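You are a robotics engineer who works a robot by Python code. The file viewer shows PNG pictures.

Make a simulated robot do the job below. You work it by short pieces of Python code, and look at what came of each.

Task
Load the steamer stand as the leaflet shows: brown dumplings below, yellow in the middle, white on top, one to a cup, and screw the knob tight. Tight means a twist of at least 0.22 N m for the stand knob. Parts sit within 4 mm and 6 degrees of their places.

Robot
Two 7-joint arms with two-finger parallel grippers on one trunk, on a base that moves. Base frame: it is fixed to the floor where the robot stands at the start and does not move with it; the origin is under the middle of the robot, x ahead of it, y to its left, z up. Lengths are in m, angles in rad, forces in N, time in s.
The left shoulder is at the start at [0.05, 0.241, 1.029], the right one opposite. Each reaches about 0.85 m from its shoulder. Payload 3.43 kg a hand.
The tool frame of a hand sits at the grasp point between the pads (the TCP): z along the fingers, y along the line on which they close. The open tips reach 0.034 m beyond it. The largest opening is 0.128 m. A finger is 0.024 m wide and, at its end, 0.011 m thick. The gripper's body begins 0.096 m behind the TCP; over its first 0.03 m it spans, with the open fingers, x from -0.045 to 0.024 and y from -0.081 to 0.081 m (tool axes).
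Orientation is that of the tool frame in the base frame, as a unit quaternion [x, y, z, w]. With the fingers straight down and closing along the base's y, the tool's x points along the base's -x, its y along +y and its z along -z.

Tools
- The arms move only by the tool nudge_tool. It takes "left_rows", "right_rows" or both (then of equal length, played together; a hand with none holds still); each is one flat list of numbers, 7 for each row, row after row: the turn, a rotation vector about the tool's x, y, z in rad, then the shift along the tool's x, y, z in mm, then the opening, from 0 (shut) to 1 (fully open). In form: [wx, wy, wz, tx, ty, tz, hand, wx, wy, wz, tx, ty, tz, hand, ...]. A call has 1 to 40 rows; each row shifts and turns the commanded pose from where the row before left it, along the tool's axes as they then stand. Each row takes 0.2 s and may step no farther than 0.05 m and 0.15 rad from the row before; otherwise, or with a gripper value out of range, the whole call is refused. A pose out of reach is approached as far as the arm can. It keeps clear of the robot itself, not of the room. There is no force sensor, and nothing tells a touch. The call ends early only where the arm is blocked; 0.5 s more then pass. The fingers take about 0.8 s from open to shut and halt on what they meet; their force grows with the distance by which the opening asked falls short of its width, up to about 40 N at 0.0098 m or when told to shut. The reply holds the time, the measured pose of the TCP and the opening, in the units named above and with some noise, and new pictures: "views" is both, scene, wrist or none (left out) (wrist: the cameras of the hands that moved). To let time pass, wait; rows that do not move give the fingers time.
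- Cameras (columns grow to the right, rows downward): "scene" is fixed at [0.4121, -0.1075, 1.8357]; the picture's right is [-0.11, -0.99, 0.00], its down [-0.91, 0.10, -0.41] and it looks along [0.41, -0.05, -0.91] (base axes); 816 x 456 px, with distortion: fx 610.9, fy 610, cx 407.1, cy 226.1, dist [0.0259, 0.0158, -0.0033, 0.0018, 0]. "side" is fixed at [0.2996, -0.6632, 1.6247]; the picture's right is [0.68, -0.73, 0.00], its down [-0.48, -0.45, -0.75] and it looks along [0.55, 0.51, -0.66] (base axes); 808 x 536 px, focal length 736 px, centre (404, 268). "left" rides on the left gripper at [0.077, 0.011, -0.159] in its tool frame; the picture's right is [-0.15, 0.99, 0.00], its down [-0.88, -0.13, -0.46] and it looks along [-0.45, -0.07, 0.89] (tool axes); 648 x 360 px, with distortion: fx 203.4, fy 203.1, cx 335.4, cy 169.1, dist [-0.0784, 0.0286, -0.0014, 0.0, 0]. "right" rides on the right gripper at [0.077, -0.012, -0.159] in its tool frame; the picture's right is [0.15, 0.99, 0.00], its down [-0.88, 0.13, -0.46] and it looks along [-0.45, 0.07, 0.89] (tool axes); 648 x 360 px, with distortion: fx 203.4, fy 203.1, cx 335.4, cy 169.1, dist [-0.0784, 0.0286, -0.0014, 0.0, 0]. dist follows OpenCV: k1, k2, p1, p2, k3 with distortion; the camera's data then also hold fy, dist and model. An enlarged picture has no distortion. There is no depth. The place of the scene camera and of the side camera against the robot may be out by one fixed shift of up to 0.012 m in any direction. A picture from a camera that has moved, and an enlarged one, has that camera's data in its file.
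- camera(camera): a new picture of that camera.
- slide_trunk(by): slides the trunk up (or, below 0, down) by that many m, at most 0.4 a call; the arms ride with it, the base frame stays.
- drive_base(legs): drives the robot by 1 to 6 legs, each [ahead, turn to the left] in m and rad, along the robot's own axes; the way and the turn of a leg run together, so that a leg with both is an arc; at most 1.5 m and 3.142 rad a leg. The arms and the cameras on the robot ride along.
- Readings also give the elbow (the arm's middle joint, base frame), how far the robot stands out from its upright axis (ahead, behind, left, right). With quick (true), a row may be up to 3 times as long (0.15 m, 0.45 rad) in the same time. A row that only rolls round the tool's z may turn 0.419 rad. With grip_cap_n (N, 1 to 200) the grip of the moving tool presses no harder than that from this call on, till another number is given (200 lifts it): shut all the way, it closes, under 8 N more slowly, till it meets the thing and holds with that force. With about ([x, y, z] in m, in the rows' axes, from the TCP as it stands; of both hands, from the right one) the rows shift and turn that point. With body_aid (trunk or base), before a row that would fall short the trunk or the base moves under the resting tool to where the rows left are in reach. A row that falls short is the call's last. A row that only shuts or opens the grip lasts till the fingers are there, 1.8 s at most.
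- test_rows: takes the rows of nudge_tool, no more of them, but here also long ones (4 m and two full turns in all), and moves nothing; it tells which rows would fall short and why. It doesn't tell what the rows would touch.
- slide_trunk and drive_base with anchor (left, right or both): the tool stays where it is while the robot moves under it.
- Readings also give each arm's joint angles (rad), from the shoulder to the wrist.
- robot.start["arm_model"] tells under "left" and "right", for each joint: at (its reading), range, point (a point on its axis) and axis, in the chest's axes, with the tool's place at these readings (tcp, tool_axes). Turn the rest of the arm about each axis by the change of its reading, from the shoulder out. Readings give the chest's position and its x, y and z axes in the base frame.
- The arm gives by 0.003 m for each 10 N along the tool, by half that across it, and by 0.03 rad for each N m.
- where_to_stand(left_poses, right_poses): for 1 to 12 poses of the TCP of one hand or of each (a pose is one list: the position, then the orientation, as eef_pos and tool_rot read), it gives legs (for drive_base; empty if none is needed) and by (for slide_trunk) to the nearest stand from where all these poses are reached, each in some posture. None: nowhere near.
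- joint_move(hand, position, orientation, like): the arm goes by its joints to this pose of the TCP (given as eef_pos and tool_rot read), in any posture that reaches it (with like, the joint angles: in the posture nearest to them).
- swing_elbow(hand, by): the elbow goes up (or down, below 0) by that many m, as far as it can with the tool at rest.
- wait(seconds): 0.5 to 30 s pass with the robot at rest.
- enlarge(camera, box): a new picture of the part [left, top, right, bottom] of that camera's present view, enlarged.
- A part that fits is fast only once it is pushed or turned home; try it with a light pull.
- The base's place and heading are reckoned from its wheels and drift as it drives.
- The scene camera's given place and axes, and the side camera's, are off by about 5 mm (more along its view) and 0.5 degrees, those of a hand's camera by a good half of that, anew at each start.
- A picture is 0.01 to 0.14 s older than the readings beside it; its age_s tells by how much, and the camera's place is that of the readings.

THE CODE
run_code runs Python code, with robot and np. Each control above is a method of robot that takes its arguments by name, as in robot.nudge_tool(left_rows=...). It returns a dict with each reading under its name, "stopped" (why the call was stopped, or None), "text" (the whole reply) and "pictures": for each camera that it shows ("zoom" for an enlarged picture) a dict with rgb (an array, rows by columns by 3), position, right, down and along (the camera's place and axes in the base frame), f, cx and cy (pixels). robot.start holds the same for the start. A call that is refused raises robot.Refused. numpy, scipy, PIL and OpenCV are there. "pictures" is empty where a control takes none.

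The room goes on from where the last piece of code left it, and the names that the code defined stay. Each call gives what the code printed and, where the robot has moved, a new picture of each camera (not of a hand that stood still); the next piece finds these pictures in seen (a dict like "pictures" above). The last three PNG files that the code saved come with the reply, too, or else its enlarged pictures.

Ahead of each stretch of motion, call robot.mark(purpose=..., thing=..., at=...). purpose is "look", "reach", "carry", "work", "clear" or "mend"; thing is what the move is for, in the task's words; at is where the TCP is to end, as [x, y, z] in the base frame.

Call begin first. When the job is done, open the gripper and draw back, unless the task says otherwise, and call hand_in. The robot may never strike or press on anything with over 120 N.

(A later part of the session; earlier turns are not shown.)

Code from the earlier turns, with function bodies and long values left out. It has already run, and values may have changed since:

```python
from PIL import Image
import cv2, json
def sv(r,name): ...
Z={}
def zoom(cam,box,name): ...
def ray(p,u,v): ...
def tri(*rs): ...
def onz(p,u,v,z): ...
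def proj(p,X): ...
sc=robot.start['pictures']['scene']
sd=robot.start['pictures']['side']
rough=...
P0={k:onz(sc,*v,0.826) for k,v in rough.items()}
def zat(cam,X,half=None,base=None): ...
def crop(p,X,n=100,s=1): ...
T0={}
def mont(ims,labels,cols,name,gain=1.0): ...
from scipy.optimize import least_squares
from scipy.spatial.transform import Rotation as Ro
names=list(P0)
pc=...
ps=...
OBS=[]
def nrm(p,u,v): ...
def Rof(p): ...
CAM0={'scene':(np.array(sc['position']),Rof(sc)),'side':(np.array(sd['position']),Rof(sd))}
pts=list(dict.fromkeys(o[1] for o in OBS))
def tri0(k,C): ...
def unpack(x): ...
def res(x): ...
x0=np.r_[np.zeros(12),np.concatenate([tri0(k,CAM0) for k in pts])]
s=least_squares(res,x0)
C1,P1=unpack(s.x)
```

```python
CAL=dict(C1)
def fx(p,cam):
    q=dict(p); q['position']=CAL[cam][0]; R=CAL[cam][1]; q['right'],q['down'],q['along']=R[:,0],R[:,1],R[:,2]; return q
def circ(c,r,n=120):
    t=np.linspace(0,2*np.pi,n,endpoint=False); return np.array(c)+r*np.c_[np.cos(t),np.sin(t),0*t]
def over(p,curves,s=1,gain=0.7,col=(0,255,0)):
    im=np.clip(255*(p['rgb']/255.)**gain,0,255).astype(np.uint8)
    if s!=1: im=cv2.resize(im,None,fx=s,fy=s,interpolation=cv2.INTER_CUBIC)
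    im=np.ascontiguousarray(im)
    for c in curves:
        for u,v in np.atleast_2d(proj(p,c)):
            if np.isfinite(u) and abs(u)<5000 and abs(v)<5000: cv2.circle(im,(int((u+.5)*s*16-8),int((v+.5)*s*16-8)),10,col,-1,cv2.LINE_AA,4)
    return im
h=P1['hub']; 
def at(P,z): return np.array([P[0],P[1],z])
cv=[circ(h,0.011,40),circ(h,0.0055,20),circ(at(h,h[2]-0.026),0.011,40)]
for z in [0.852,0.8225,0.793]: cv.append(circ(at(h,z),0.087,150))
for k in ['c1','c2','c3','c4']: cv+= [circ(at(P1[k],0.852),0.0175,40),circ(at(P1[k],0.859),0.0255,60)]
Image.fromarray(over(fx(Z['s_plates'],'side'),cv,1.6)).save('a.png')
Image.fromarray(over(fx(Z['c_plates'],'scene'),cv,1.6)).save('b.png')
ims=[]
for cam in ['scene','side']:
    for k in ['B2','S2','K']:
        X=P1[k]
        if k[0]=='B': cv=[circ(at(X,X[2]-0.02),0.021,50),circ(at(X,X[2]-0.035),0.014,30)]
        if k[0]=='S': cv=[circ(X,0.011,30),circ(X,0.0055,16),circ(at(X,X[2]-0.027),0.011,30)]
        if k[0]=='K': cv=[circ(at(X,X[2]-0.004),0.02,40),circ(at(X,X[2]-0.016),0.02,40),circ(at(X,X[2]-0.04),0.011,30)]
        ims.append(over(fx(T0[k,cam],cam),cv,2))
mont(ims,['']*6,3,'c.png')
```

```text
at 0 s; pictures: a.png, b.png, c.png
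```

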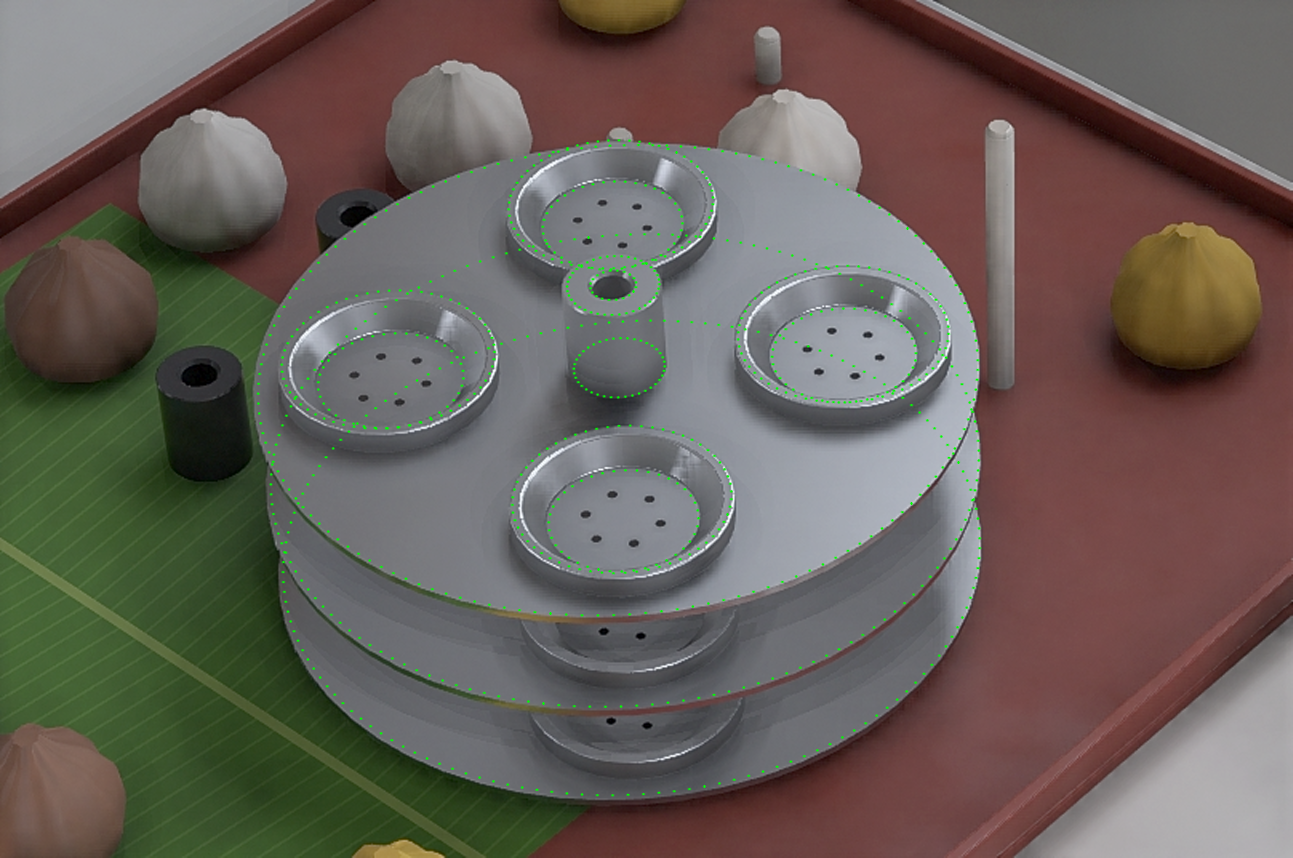

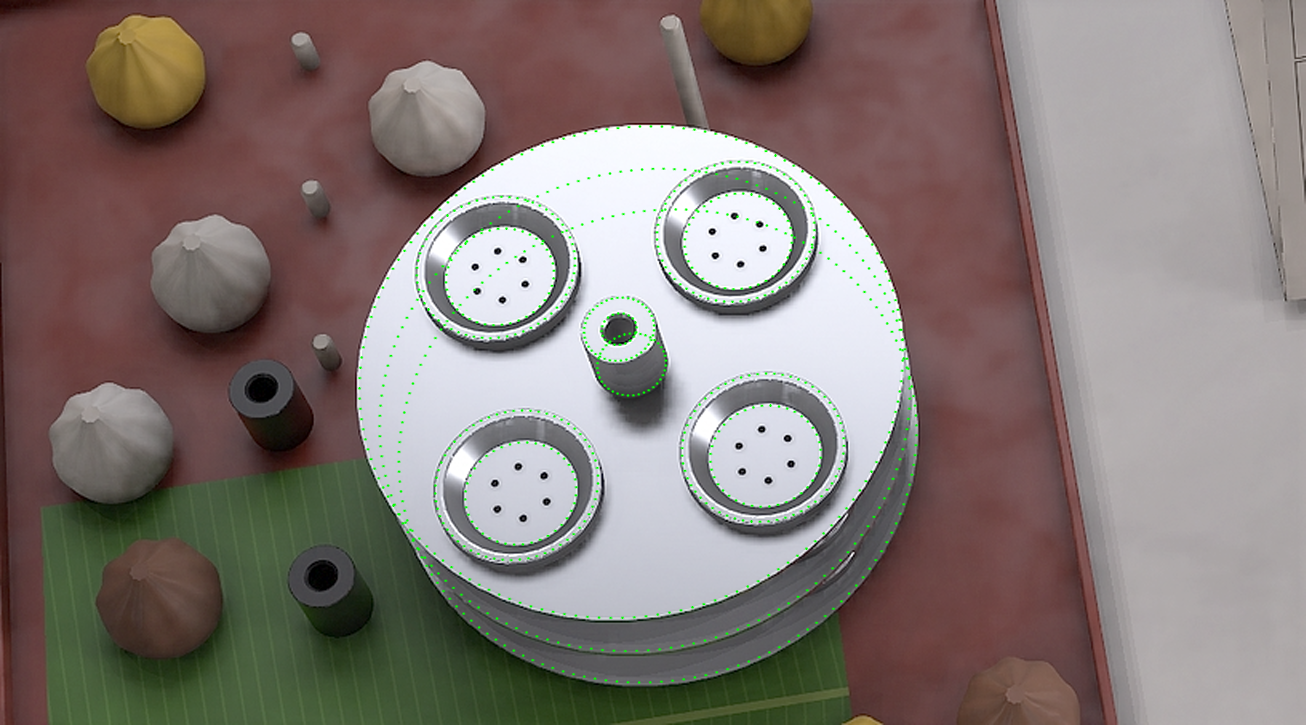

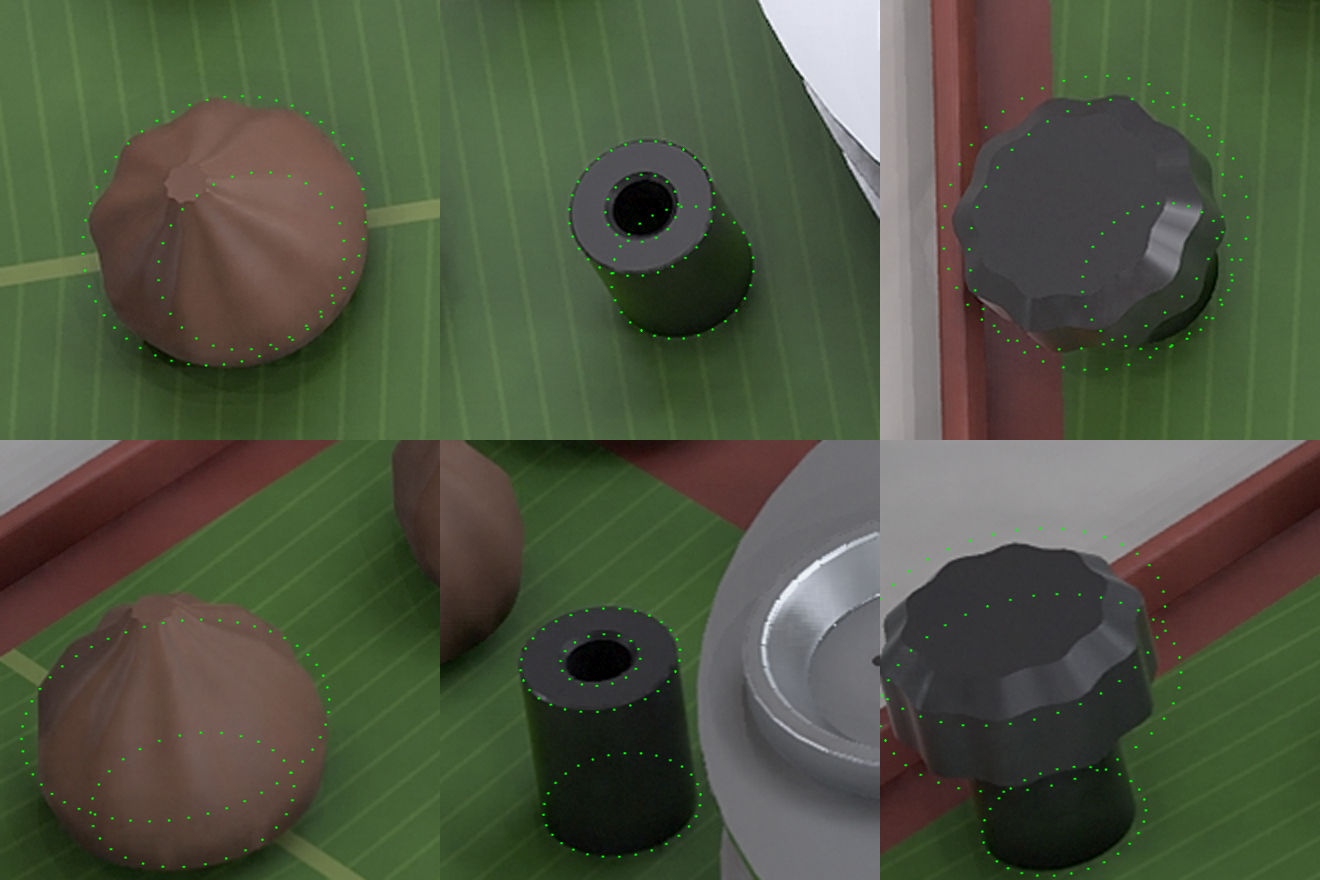

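```python
AM=robot.start['arm_model']
def fk(hand,q,full=False):
    m=AM[hand]; R=np.eye(3); t=np.zeros(3); ax=[];pt=[]
    for i in range(7):
        a=np.array(m['axis'][i]); a=a/np.linalg.norm(a); p=np.array(m['point'][i])
        ax.append(R@a); pt.append(R@p+t)
        Ri=Ro.from_rotvec(a*(q[i]-m['at'][i])).as_matrix()
        t=R@(p-Ri@p)+t; R=R@Ri
    Rt=R@np.array(m['tool_axes']).T; P=R@np.array(m['tcp'])+t
    return (P,Rt,np.array(ax),np.array(pt)) if full else (P,Rt)
def ik(hand,P,R,q0,it=150,ns=0.05):
    rg=np.array(AM[hand]['range']); q=np.array(q0,float); mid=rg.mean(1); hw=(rg[:,1]-rg[:,0])/2
    for k in range(it):
        p,r,ax,pt=fk(hand,q,True)
        e=np.r_[P-p,0.25*Ro.from_matrix(R@r.T).as_rotvec()]
        J=np.vstack([np.cross(ax,p-pt).T,0.25*ax.T])
        Jp=J.T@np.linalg.inv(J@J.T+1e-5*np.eye(6))
        g=-((q-mid)/hw)**5*(ns if k<it-15 else 0)
        dq=Jp@e+(np.eye(7)-Jp@J)@g
        dq*=min(1,0.25/np.abs(dq).max()) if np.abs(dq).max()>0 else 1
        q=np.clip(q+dq,rg[:,0]+0.01,rg[:,1]-0.01)
        if ns==0 and np.linalg.norm(e)<1e-5: break
    p,r=fk(hand,q); return q,np.linalg.norm(P-p)+0.25*np.linalg.norm(Ro.from_matrix(R@r.T).as_rotvec())
def Rz(a): return Ro.from_rotvec([0,0,a]).as_matrix()
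def tool(head,tilt):
    """fingers point down and towards heading (deg) by tilt (deg); camera (+x) on the heading side"""
    h,t=np.radians([head,tilt]); z=np.array([np.sin(t),0,-np.cos(t)]); x=np.array([np.cos(t),0,np.sin(t)]); y=np.cross(z,x)
    return Rz(h)@np.array([x,y,z]).T
def margin(hand,q):
    rg=np.array(AM[hand]['range']); return np.minimum(q-rg[:,0],rg[:,1]-q)
def chestT(B,P,R): # B=(x,y,h,z)
    M=Rz(B[2]); return M.T@(P-[B[0],B[1],B[3]]),M.T@R
q0=np.array(AM['left']['at']); qs=q0.copy(); qs[6]+=np.pi
rod=P1['tip']
for B in [(0.27,-0.147,-0.5,1.18),(0.28,-0.11,-0.4,1.18),(0.27,-0.147,-0.5,1.10)]:
    print(B)
    tests=[('plate',at(P1['hub'],0.885),-10,35),('rodtop',at(rod,1.04),-45,35),('rodlow',at(rod,0.845),-45,35),('Y1',at(P1['Y1'],0.83),10,13),('Y2',at(P1['Y2'],0.83),0,13),('Y4',at(P1['Y4'],0.83),0,13),('B2',at(P1['B2'],0.83),0,13),('S3',at(P1['S3'],0.83),0,35),('K',at(P1['K'],0.85),0,0),('Ktop',at(rod,1.06),-45,0)]
    for a in [0,90,180,270]:
        d=np.array([np.cos(np.radians(a)),np.sin(np.radians(a)),0]); tests.append(('cup%d'%a,at(rod,0.855)+0.055*d,a-180,13))
    for n,P,h,t in tests:
        q,e=ik('left',*chestT(B,P,tool(h,t)),qs); _,_,_,pt=fk('left',q,True)
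        print(' ',n,q.round(2),'err %.4f'%e,'marg %.2f'%margin('left',q).min(),'elbow',(Rz(B[2])@pt[3]+[B[0],B[1],B[3]]).round(2))
```

```text
(0.27, -0.147, -0.5, 1.18)
  plate [ 1.11  1.49 -1.45  2.09 -2.36  1.    1.2 ] err 0.0000 marg 0.43 elbow [0.61 0.29 1.16]
  rodtop [ 1.74  0.74 -1.58  2.02 -1.94  1.29  1.07] err 0.0000 marg 0.49 elbow [0.73 0.1  1.22]
  rodlow [ 1.24  0.71 -1.64  1.93 -2.48  1.09  1.16] err 0.0000 marg 0.38 elbow [0.72 0.09 1.1 ]
  Y1 [ 1.26  1.01 -1.48  0.59 -1.58  1.12  0.27] err 0.0000 marg 0.56 elbow [0.7  0.18 1.13]
  Y2 [ 1.34  0.74 -1.54  0.75 -1.72  1.16  0.55] err 0.0000 marg 0.71 elbow [0.73 0.1  1.12]
  Y4 [ 1.22  1.07 -1.65  2.27 -2.18  1.43  1.78] err 0.0000 marg 0.24 elbow [0.69 0.19 1.12]
  B2 [ 0.98  1.85 -1.54  2.07 -1.9   0.87  0.87] err 0.0000 marg 0.45 elbow [0.53 0.33 1.22]
  S3 [ 1.01  1.32 -1.87  2.5  -2.85  1.51  2.01] err 0.0665 marg 0.01 elbow [0.64 0.26 1.13]
  K [ 1.02  1.96 -1.52  2.07 -1.62  1.06  0.63] err 0.0000 marg 0.44 elbow [0.5  0.34 1.23]
  Ktop [ 1.93  0.39 -1.76  1.34 -1.24  1.6   0.64] err 0.0000 marg 0.41 elbow [ 0.72 -0.    1.28]
  cup0 [ 1.42  0.25 -1.61  0.78 -1.43  1.53 -2.13] err 0.0000 marg 0.48 elbow [ 0.72 -0.05  1.13]
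  cup90 [ 1.33  0.76 -1.55  1.7  -1.73  1.23 -0.12] err 0.0000 marg 0.78 elbow [0.73 0.1  1.12]
  cup180 [ 1.51  0.39 -1.8   1.72 -1.89  1.4   1.89] err 0.0000 marg 0.61 elbow [ 0.73 -0.01  1.16]
  cup270 [ 1.48 -0.01 -1.79  0.81 -1.54  1.57  2.89] err 0.0000 marg 0.11 elbow [ 0.69 -0.13  1.15]
(0.28, -0.11, -0.4, 1.18)
  plate [ 1.21  1.23 -1.5   2.03 -2.39  1.13  1.24] err 0.0000 marg 0.48 elbow [0.64 0.31 1.14]
  rodtop [ 1.77  0.47 -1.63  1.84 -1.92  1.23  1.08] err 0.0000 marg 0.67 elbow [0.73 0.1  1.23]
  rodlow [ 1.33  0.44 -1.73  1.75 -2.41  1.06  1.18] err 0.0000 marg 0.45 elbow [0.72 0.09 1.11]
  Y1 [ 1.31  0.83 -1.5   0.6  -1.65  1.14  0.37] err 0.0000 marg 0.56 elbow [0.7  0.21 1.12]
  Y2 [ 1.36  0.44 -1.56  0.52 -1.71  1.17  0.51] err 0.0000 marg 0.48 elbow [0.72 0.09 1.12]
  Y4 [ 1.34  0.78 -1.75  2.14 -2.12  1.44  1.84] err 0.0000 marg 0.38 elbow [0.71 0.19 1.12]
  B2 [ 1.02  1.63 -1.47  2.1  -1.99  1.04  1.  ] err 0.0000 marg 0.42 elbow [0.54 0.38 1.18]
  S3 [ 1.08  1.02 -1.84  2.49 -2.84  1.64  2.01] err 0.0000 marg 0.02 elbow [0.66 0.27 1.09]
  K [ 1.04  1.75 -1.44  2.12 -1.71  1.19  0.81] err 0.0000 marg 0.39 elbow [0.51 0.39 1.2 ]
  Ktop [ 1.9   0.11 -1.74  1.07 -1.22  1.61  0.56] err 0.0000 marg 0.39 elbow [ 0.7  -0.01  1.28]
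  cup0 [ 1.4  -0.14 -1.51  0.29 -1.54  1.59 -2.31] err 0.0092 marg 0.26 elbow [ 0.67 -0.08  1.13]
  cup90 [ 1.38  0.49 -1.6   1.52 -1.71  1.22 -0.13] err 0.0000 marg 0.78 elbow [0.73 0.1  1.13]
  cup180 [ 1.51  0.13 -1.8   1.49 -1.84  1.38  1.82] err 0.0000 marg 0.53 elbow [ 0.71 -0.01  1.16]
  cup270 [ 1.4  -0.39 -1.7   0.04 -1.66  1.6   2.54] err 0.1054 marg 0.01 elbow [ 0.62 -0.14  1.13]
(0.27, -0.147, -0.5, 1.1)
  plate [ 1.33  1.54 -1.4   2.14 -2.14  1.17  1.05] err 0.0000 marg 0.37 elbow [0.6 0.3 1.1]
  rodtop [ 1.93  0.71 -1.55  1.94 -1.73  1.36  0.99] err 0.0000 marg 0.57 elbow [0.72 0.09 1.19]
  rodlow [ 1.44  0.74 -1.63  2.02 -2.27  1.18  1.14] err 0.0000 marg 0.49 elbow [0.73 0.09 1.07]
  Y1 [ 1.45  1.09 -1.5   0.73 -1.65  1.28  0.32] err 0.0000 marg 0.69 elbow [0.7  0.2  1.08]
  Y2 [ 1.49  0.8  -1.56  0.86 -1.7   1.31  0.58] err 0.0000 marg 0.70 elbow [0.73 0.11 1.08]
  Y4 [ 1.51  1.1  -1.67  2.35 -1.92  1.53  1.77] err 0.0000 marg 0.16 elbow [0.7  0.2  1.09]
  B2 [ 1.18  1.96 -1.43  2.14 -1.73  1.13  0.75] err 0.0000 marg 0.37 elbow [0.49 0.34 1.14]
  S3 [ 1.06  1.5  -1.57  2.5  -2.65  1.6   1.85] err 0.1751 marg 0.01 elbow [0.61 0.29 1.08]
  K [ 1.12  2.06 -1.34  2.12 -1.48  1.32  0.58] err 0.0000 marg 0.39 elbow [0.47 0.34 1.16]
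  Ktop [ 2.09  0.33 -1.8   1.2  -1.1   1.71  0.56] err 0.0000 marg 0.30 elbow [ 0.7  -0.01  1.25]
  cup0 [ 1.58  0.29 -1.65  0.85 -1.32  1.63 -2.08] err 0.0000 marg 0.38 elbow [ 0.73 -0.04  1.1 ]
  cup90 [ 1.52  0.78 -1.55  1.75 -1.59  1.34 -0.1 ] err 0.0000 marg 0.67 elbow [0.73 0.11 1.09]
  cup180 [ 1.72  0.4  -1.8   1.77 -1.69  1.44  1.87] err 0.0000 marg 0.56 elbow [ 0.73 -0.01  1.14]
  cup270 [ 1.69  0.01 -1.91  0.88 -1.31  1.62  2.9 ] err 0.0000 marg 0.10 elbow [ 0.69 -0.12  1.13]
at 0 s; pictures: none, as the robot has not moved
```

```python
B=(0.256,-0.175,-0.6,1.19)
tests=[('plate',at(P1['hub'],0.885),-10,30),('rodtop',at(rod,1.04),-45,30),('rodlow',at(rod,0.845),-45,30),('Y1',at(P1['Y1'],0.83),10,15),('Y2',at(P1['Y2'],0.83),0,13),('Y4',at(P1['Y4'],0.83),-40,10),('S3',at(P1['S3'],0.83),-40,13),('K',at(P1['K'],0.85),0,0),('Ktop',at(rod,1.06),-45,0)]
for a in [0,90,180,270]:
    d=np.array([np.cos(np.radians(a)),np.sin(np.radians(a)),0]); tests.append(('cup%d'%a,at(rod,0.855)+0.055*d,a-180,10))
ok=True
for n,P,h,t in tests:
    q,e=ik('left',*chestT(B,P,tool(h,t)),qs); print(n,q.round(2),'%.4f'%e,'%.2f'%margin('left',q).min()); ok&=e<1e-3
if ok:
    robot.mark(purpose='reach',thing='first steamer plate',at=[0.69,-0.26,1.18])
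    r=robot.slide_trunk(by=0.16); print(r['text'])
    r=robot.drive_base(legs=[[0,-0.6],[0.31,0]]); print(r['text'])
```

```text
plate [ 1.09  1.67 -1.47  2.03 -2.18  0.89  1.05] 0.0000 0.49
rodtop [ 1.71  0.95 -1.54  2.08 -1.86  1.35  0.98] 0.0000 0.43
rodlow [ 1.18  0.91 -1.57  1.99 -2.39  1.1   1.08] 0.0000 0.48
Y1 [ 1.17  1.15 -1.47  0.55 -1.47  1.04  0.16] 0.0000 0.51
Y2 [ 1.28  0.94 -1.51  0.8  -1.69  1.12  0.5 ] 0.0000 0.77
Y4 [ 1.    1.42 -1.48  2.3  -2.1   1.17  0.88] 0.0000 0.22
S3 [ 0.87  1.78 -1.54  2.4  -2.17  0.86  0.74] 0.0000 0.12
K [ 1.03  2.1  -1.66  1.98 -1.54  0.95  0.47] 0.0000 0.47
Ktop [ 1.93  0.65 -1.76  1.53 -1.29  1.61  0.68] 0.0000 0.39
cup0 [ 1.4   0.55 -1.61  1.09 -1.48  1.46 -2.02] 0.0000 0.54
cup90 [ 1.29  0.96 -1.53  1.79 -1.75  1.25 -0.14] 0.0000 0.73
cup180 [ 1.45  0.64 -1.75  1.84 -1.91  1.4   1.86] 0.0000 0.60
cup270 [ 1.49  0.32 -1.79  1.16 -1.57  1.49  2.99] 0.0056 0.01
at 0 s; pictures: none, as the robot has not moved
```

```python
robot.mark(purpose='reach',thing='first steamer plate',at=[0.69,-0.26,1.18])
r=robot.slide_trunk(by=0.16); print(r['text'])
r=robot.drive_base(legs=[[0,-0.6],[0.31,0]]); print(r['text']); last=r
```

```text
time_s: 2.5
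left_eef_pos: [0.4037, 0.1765, 1.182]
left_tool_rot: [-0.001, 1.0, 0.0, 0.0]
left_opening: 0.128
left_joint angles: [1.972, 0.681, -1.34, 1.73, -1.155, 1.977, -1.965]
left_elbow: [0.2804, 0.4185, 1.291]
right_eef_pos: [0.4038, -0.1768, 1.2754]
right_tool_rot: [0.0, 1.0, 0.0, -0.001]
right_opening: 0.1282
right_joint angles: [2.327, 0.578, -1.597, 1.447, -0.949, 2.009, -2.135]
right_elbow: [0.2475, -0.3953, 1.3738]
trunk travel left (down, up): [-0.36, 0.041]
robot x, y, heading: [0.001, -0.0014, 0.001]
stands out: [0.451, 0.28, 0.488, 0.457]
chest position: [0.0004, -0.0003, 1.1886]
chest axes: [[1.0, 0.0, -0.0002], [0.0, 1.0, 0.0], [0.0002, 0.0, 1.0]]
time_s: 6.6
left_eef_pos: [0.6854, -0.2663, 1.1829]
left_tool_rot: [0.302, 0.953, 0.0, 0.0]
left_opening: 0.128
left_joint angles: [1.972, 0.681, -1.339, 1.73, -1.155, 1.979, -1.965]
left_elbow: [0.7254, 0.0016, 1.2929]
right_eef_pos: [0.4794, -0.5562, 1.2761]
right_tool_rot: [0.304, 0.953, 0.0, -0.001]
right_opening: 0.1282
right_joint angles: [2.328, 0.576, -1.593, 1.447, -0.948, 2.011, -2.133]
right_elbow: [0.2257, -0.6412, 1.3763]
trunk travel left (down, up): [-0.36, 0.041]
robot x, y, heading: [0.2507, -0.1775, -0.618]
stands out: [0.451, 0.28, 0.488, 0.456]
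chest position: [0.2542, -0.1775, 1.1897]
chest axes: [[0.816, -0.5781, -0.0006], [0.5781, 0.816, 0.0], [0.0005, -0.0004, 1.0]]
at 7 s; pictures: scene, right, left, side
```

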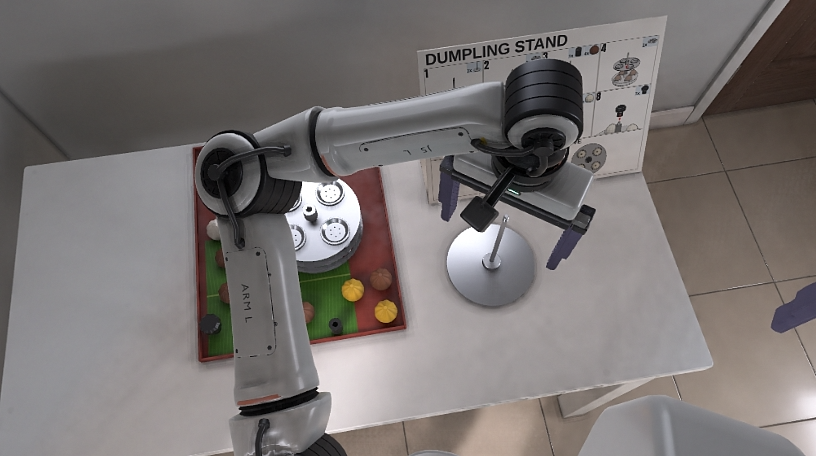

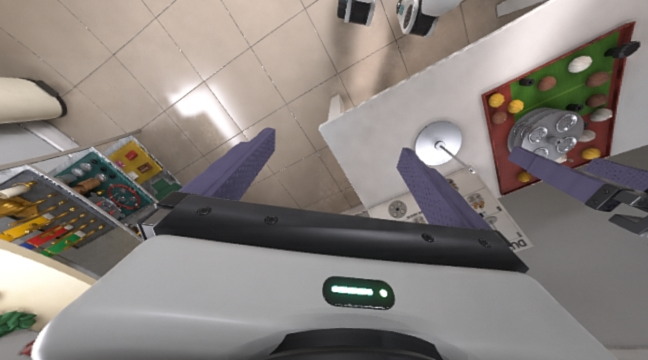

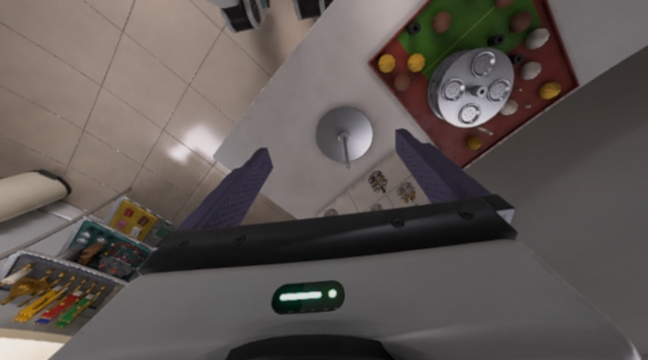

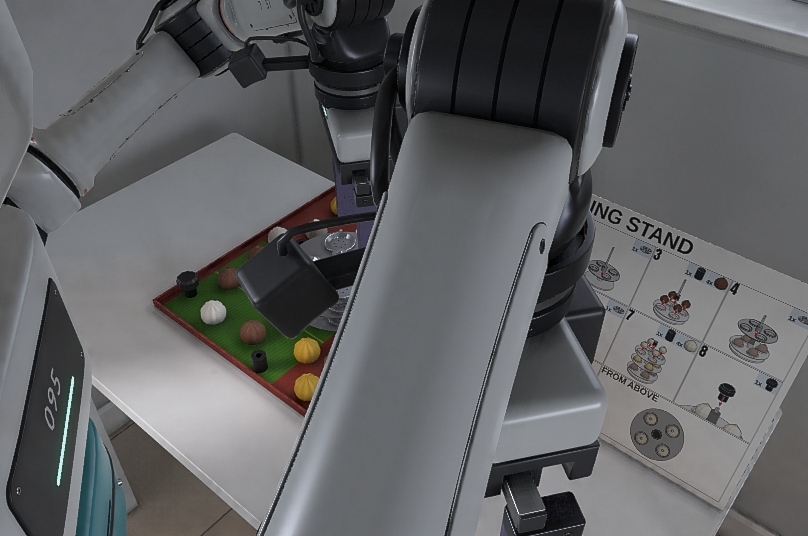

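```python
r=robot.camera(camera='left'); print(r['text']); print(r.keys())
def pose(r,h='left'): return np.array(r[h+'_eef_pos']),Ro.from_quat(r[h+'_tool_rot']).as_matrix()
print(r.get('left_tool_rot'),r.get('left_eef_pos'))
zoom('left',[360,0,600,160],'w1_tray'); zoom('left',[290,95,398,175],'w1_stand'); zoom('scene',[430,130,610,280],'g1')
```

```text
taken
dict_keys(['stopped', 'text', 'taken', 'pictures'])
None None
at 7 s; pictures: w1_tray.png, w1_stand.png, g1.png
```

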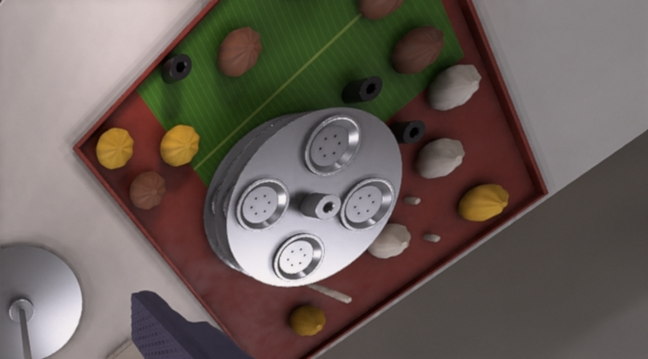

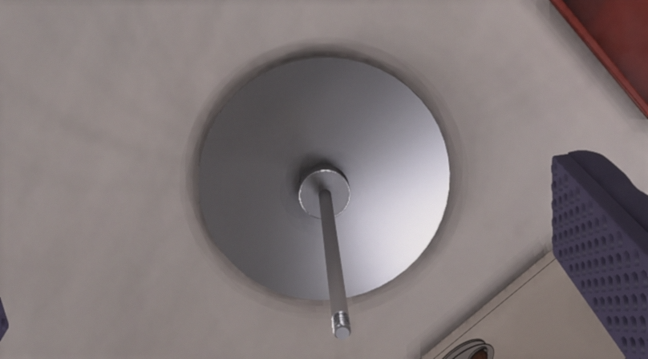

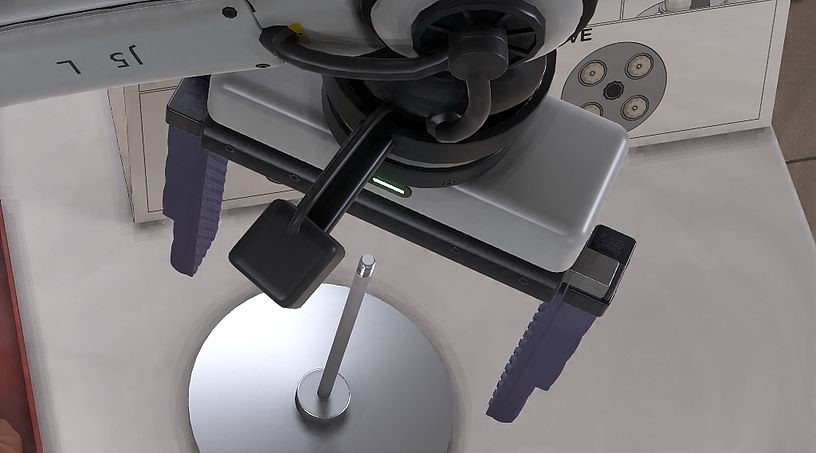

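```python
p0=robot.start['pictures']['left']; Pt,Rt=pose(robot.start)
MNT=(Rt.T@(p0['position']-Pt),Rt.T@Rof(p0)); print(MNT)
def projd(p,X): # with distortion, for plain pictures
    X=np.array(X)-p['position']; z=X@p['along']; x=(X@p['right'])/z; y=(X@p['down'])/z
    if 'dist' in p:
        k1,k2,p1,p2,k3=p['dist']; r2=x*x+y*y; f=1+k1*r2+k2*r2*r2
        x,y=x*f+2*p1*x*y+p2*(r2+2*x*x),y*f+p1*(r2+2*y*y)+2*p2*x*y
    return np.array([p['cx']+p['f']*x,p['cy']+p.get('fy',p['f'])*y]).T
def zat(cam,X,base,mag=6):
    u,v=projd(base,X); H,W=base['rgb'].shape[:2]
    hw,hh=W/2/mag,H/2/mag
    u=min(max(u,hw),W-hw); v=min(max(v,hh),H-hh)
    return robot.enlarge(camera=cam,box=[int(u-hw),int(v-hh),int(u-hw)+int(2*hw),int(v-hh)+int(2*hh)])['pictures']['zoom']
pl=r['pictures']['left']
ks=['tip','collar','hub','c1','c2','c3','c4','S1','S2','S3','Y1','Y2','Y3','Y4','B3','lpeg']
V1={k:crop(zat('left',P1[k],pl),P1[k],55) for k in ks}
mont([cv2.resize(V1[k]['rgb'],None,fx=2,fy=2,interpolation=cv2.INTER_CUBIC) for k in ks],ks,4,'a.png',0.7)
print(np.array([V1[k]['position'] for k in ks]).std(0),np.array([V1[k]['along'] for k in ks]).std(0),[V1[k]['f'] for k in ks])
```

```text
(array([ 0.0777,  0.0111, -0.1585]), array([[-0.1463, -0.8803, -0.4513],
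       [ 0.9892, -0.1299, -0.0672],
       [ 0.0006, -0.4563,  0.8898]]))
[0. 0. 0.] [0. 0. 0.] [1200.6, 1196.7, 1123.8, 1124.8, 1122.1, 1120.4, 1122.9, 1141.2, 1134.2, 1098.8, 1125.6, 1120.0, 1105.4, 1113.7, 1110.3, 1118.1]
at 7 s; pictures: a.png
```

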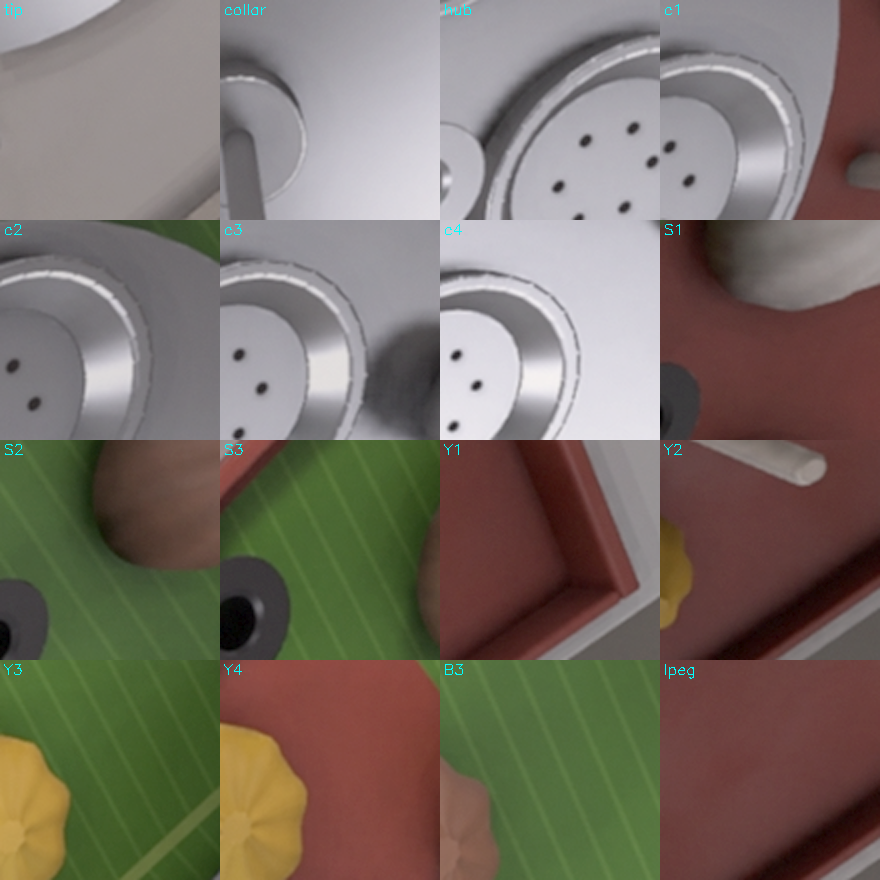

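```python
pk=[('w1_tray',k,uv) for k,uv in dict(hub=(327,208),S3=(176,68),S2=(369,88),S1=(412,132),Y4=(114,148),Y3=(180,146),Y1=(490,204),lpeg=(348,300),B3=(243,50)).items()]+[('w1_stand','tip',(342,332)),('w1_stand','collar',(324.5,192))]
cen=np.array([0.85,0,0.82])
def ap(x,X): return Ro.from_rotvec(x[3:]).apply(X-cen)+cen+x[:3]
s=least_squares(lambda x:np.r_[np.concatenate([proj(Z[z],ap(x,P1[k]))-uv for z,k,uv in pk]),x[3:5]/0.01],np.zeros(6)); print(s.x,s.fun.round(1))
xr=s.x; P2={k:ap(xr,v) for k,v in P1.items()}
V1={k:crop(zat('left',P2[k],pl),P2[k],55) for k in ks}
def mview(V,name,s=2,cols=4,gain=0.7): mont([cv2.resize(V[k]['rgb'],None,fx=s,fy=s,interpolation=cv2.INTER_CUBIC) for k in V],list(V),cols,name,gain)
mview(V1,'a.png')
```

```text
[-0.0037 -0.0234 -0.0072 -0.0023  0.0072 -0.0165] [-3.3 -1.1  1.4  0.3 -3.8  1.1 -4.1 -0.   3.5  0.8  4.5 -0.4  6.2 -0.8 -3.8 -1.5  3.3 -1.7 -0.2 -0.1 -1.9  2.1 -0.2  0.7]
at 7 s; pictures: a.png
```

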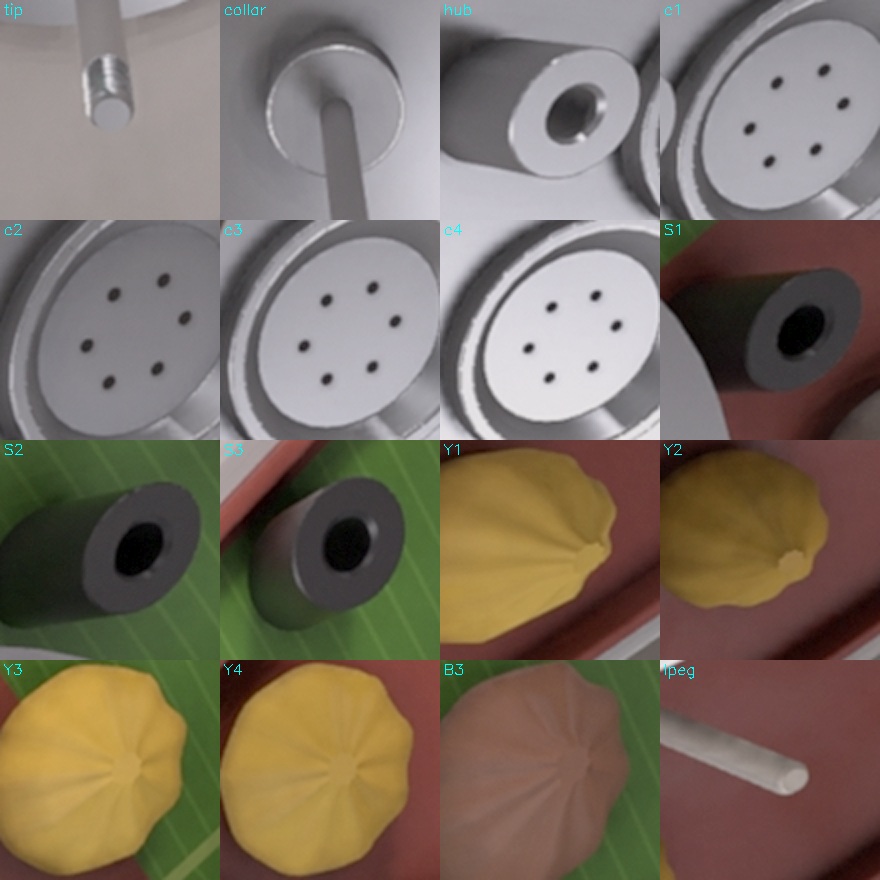

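```python
WOBS=[] # wrist observations: (camera position, camera R as given, point, normalised xy, sigma)
def addw(V,picks,s=2,cols=4,sig=0.0006,tag=''):
    for i,k in enumerate(V):
        if k in picks:
            p=V[k]; n=p['rgb'].shape[0]*s; U,Vv=picks[k]; U-=n*(i%cols); Vv-=n*(i//cols)
            assert 0<=U<n and 0<=Vv<n,k
            WOBS.append((np.array(p['position']),Rof(p),k,nrm(p,(U+.5)/s-.5,(Vv+.5)/s-.5),sig*(2 if k[0] in 'YBW' else 1),tag))
addw(V1,dict(tip=(112,112),collar=(336,111),hub=(574.5,112.5),c1=(796.5,115.8),c2=(136,331.7),c3=(349.7,333.5),c4=(572.3,337),S1=(804,329),S2=(141.5,547),S3=(350,544),Y1=(590,555),Y2=(792,562),Y3=(126,769),Y4=(342,771),B3=(574,768),lpeg=(794,779)),tag='v1')

def ht(R,near=0):
    y=R[:,1]; h=np.degrees(np.arctan2(y[0],-y[1])); h+=360*np.round((near-h)/360)
    d=np.array([np.cos(np.radians(h)),np.sin(np.radians(h)),0]); z=R[:,2]
    return h,np.degrees(np.arctan2(z@d,-z[2]))
HEAD={'left':-215.,'right':-215.}; GRIP={'left':1.0,'right':1.0}
def path(hand,wps,r0=None,acc=0.5,om=0.70):
    """wps: (P,heading,tilt,speed,blend,opening_m or None). Returns sampled poses and openings."""
    P,R=pose(r0 or last,hand); h,t=ht(R,HEAD[hand]); dR=Ro.from_matrix(R@tool(h,t).T).as_rotvec()
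    W=[np.r_[P,h,t]]+[np.r_[w[0],w[1],w[2]] for w in wps]
    G=[GRIP[hand]]
    for w in wps: G.append(G[-1] if w[5] is None else w[5]/0.128)
    L=[max(np.linalg.norm(W[i+1][:3]-W[i][:3]),1e-6) for i in range(len(wps))]
    D=[];V=[];GG=[];cur=W[0]
    for i,w in enumerate(wps):
        b=0 if i==len(wps)-1 else min(w[4],L[i]*(0.5 if i>0 and wps[i-1][4]>0 else 0.9),L[i+1]*(0.5 if wps[i+1][4]>0 else 0.9))
        a=W[i+1]-(W[i+1]-W[i])*b/L[i]
        for s in np.linspace(0,1,200,endpoint=False): D.append(cur+(a-cur)*s);V.append(w[3]);GG.append(G[i]+(G[i+1]-G[i])*min(1,s*1.3))
        cur=a
        if b>0:
            c=W[i+1]+(W[i+2]-W[i+1])*b/L[i+1]
            for s in np.linspace(0,1,100,endpoint=False): D.append((1-s)**2*a+2*s*(1-s)*W[i+1]+s*s*c);V.append(max(w[3],wps[i+1][3]));GG.append(G[i+1])
            cur=c
    D.append(W[-1]);V.append(V[-1]);GG.append(G[-1]); D=np.array(D);V=np.array(V)
    dp=np.linalg.norm(np.diff(D[:,:3],axis=0),axis=1); da=np.radians(np.hypot(np.diff(D[:,3]),np.diff(D[:,4])))
    ds=np.maximum(np.maximum(dp,da*0.24/om),1e-9)
    v=np.minimum(0.24,V*np.r_[ds/np.maximum(dp,1e-9),1]); v[0]=v[-1]=0.012
    for i in range(1,len(v)): v[i]=min(v[i],np.sqrt(v[i-1]**2+2*acc*ds[i-1]))
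    for i in range(len(v)-2,-1,-1): v[i]=min(v[i],np.sqrt(v[i+1]**2+2*acc*ds[i]))
    T=np.r_[0,np.cumsum(2*ds/(v[1:]+v[:-1]))]; n=max(1,int(np.ceil(T[-1]/0.2-0.02)))
    ts=np.linspace(0,T[-1],n+1); S=np.array([np.interp(ts,T,D[:,j]) for j in range(5)]).T; g=np.interp(ts,T,GG)
    poses=[(S[i,:3],Ro.from_rotvec(dR*max(0,1-i/min(n,5))).as_matrix()@tool(S[i,3],S[i,4])) for i in range(n+1)]
    return poses,g
def torows(poses,g):
    rows=[]
    for (Pa,Ra),(Pb,Rb),gg in zip(poses[:-1],poses[1:],g[1:]):
        rows.append([float(x) for x in np.r_[Ro.from_matrix(Ra.T@Rb).as_rotvec(),Ra.T@(Pb-Pa)*1000,np.clip(gg,0,1)]])
    return rows
flat=lambda rows:[x for r in rows for x in r]
hub=P2['hub']; print(hub,P2['tip'])
pre=np.array([hub[0],hub[1],hub[2]+0.075])-0.02*np.array([np.cos(np.radians(-20)),np.sin(np.radians(-20)),0])
wl=[(pre,-20,30,0.24,0,0.06)]; wr=[(np.array([0.44,-0.62,0.96]),-215,0,0.12,0,None)]
rl=torows(*path('left',wl)); rr=torows(*path('right',wr)); print(len(rl),len(rr),ht(pose(last)[1],-215))
rr+= [[0,0,0,0,0,0,1.0]]*(len(rl)-len(rr))
t=robot.test_rows(left_rows=flat(rl),right_rows=flat(rr)); print(t)
```

```text
[ 0.8864 -0.0076  0.8703] [ 0.7756 -0.3185  0.9895]
27 15 (np.float64(-215.16619425085224), np.float64(0.0))
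{'stopped': None, 'text': 'every row is in reach', 'every row is in reach': '', 'pictures': {}}
at 7 s; pictures: scene, side
```

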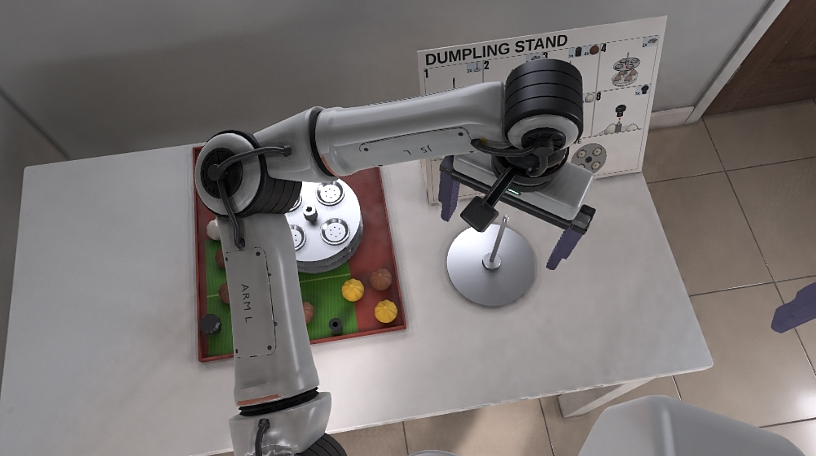

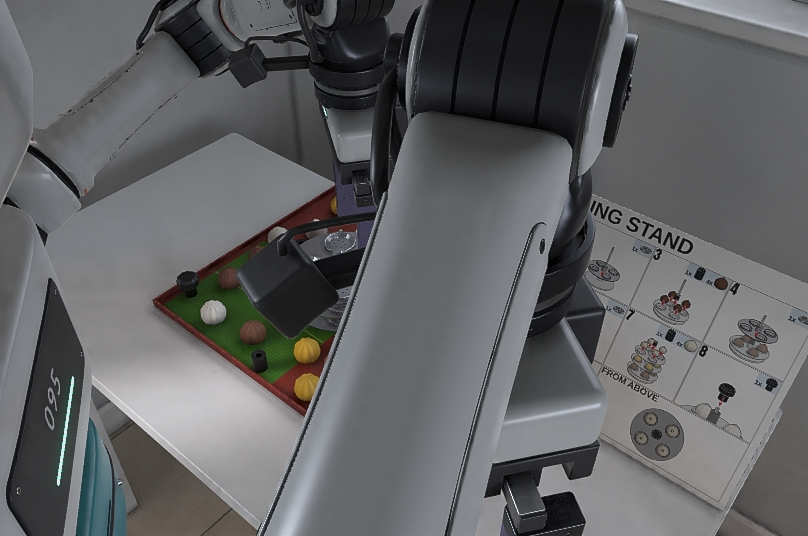

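```python
def show(r,h='left'):
    P,R=pose(r,h); print('t',r['time_s'],'stopped',r['stopped'],'P',P,'ht',np.round(ht(R,HEAD[h]),2),'roll %.2f'%np.degrees(R[2,1]),'open',r[h+'_opening'],'q',r[h+'_joint angles'],'elbow',r[h+'_elbow'],'chest z',r['chest position'][2])
robot.mark(purpose='reach',thing='first steamer plate',at=[float(x) for x in pre])
last=robot.nudge_tool(left_rows=flat(rl),right_rows=flat(rr)); HEAD['left']=-20; GRIP['left']=0.06/0.128
print(pre); show(last); show(last,'right')
```

```text
[ 0.8676 -0.0007  0.9453]
t 12.4 stopped None P [ 0.868  -0.0008  0.9445] ht [-20.02  30.24] roll -0.04 open 0.0608 q [1.979, 1.838, -2.053, 2.136, -2.021, 1.126, 0.665] elbow [0.5627, 0.2722, 1.156] chest z 1.1912
t 12.4 stopped None P [ 0.4418 -0.6203  0.9612] ht [-214.91   -0.03] roll -0.11 open 0.1282 q [1.946, 0.969, -2.005, 2.016, -1.429, 1.374, -2.162] elbow [0.1616, -0.7059, 1.2508] chest z 1.1912
at 12 s; pictures: scene, right, left, side
```

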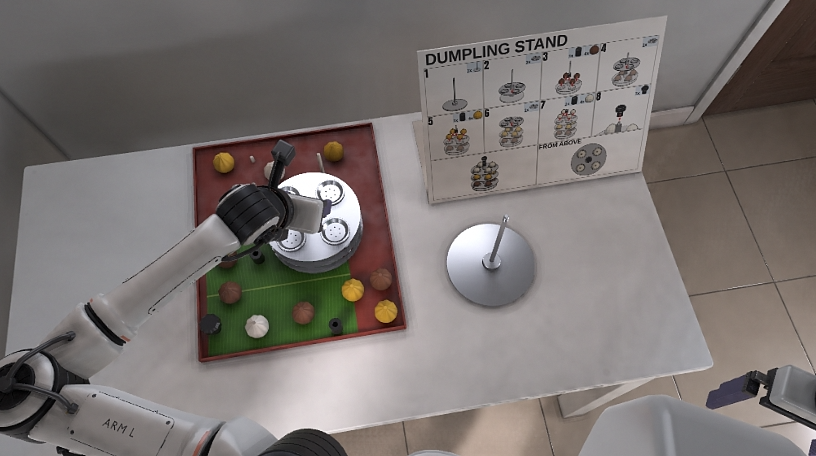

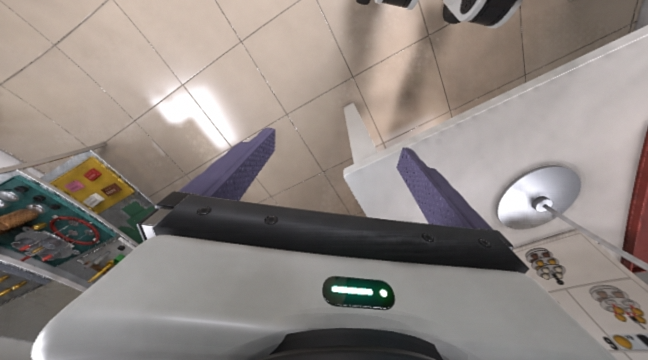

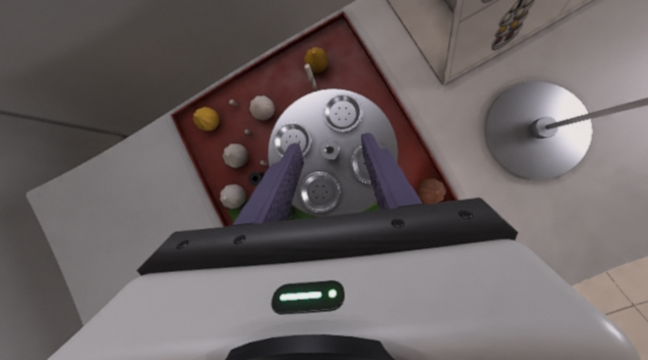

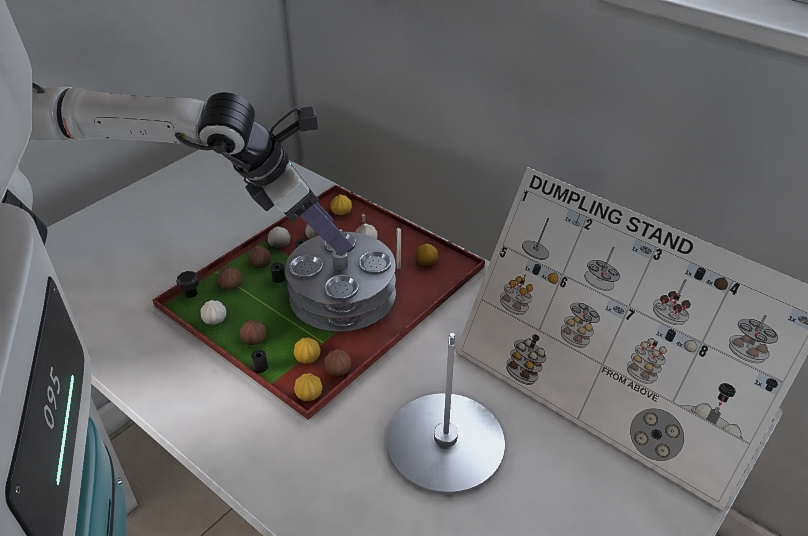

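```python
pl=robot.camera(camera='left')['pictures']['left']
ks=['collar','hub','c1','c2','c4','S1','Y1','Y2','W1','W2','W3','lpeg','peg','B4']
V2={k:crop(zat('left',P2[k],pl),P2[k],80) for k in ks}
mview(V2,'a.png',s=1.5,cols=4)
zoom('left',[270,110,400,190],'w2_f')
zoom('side',[235,95,375,275],'s_g2')
```

```text
at 12 s; pictures: a.png, w2_f.png, s_g2.png
```

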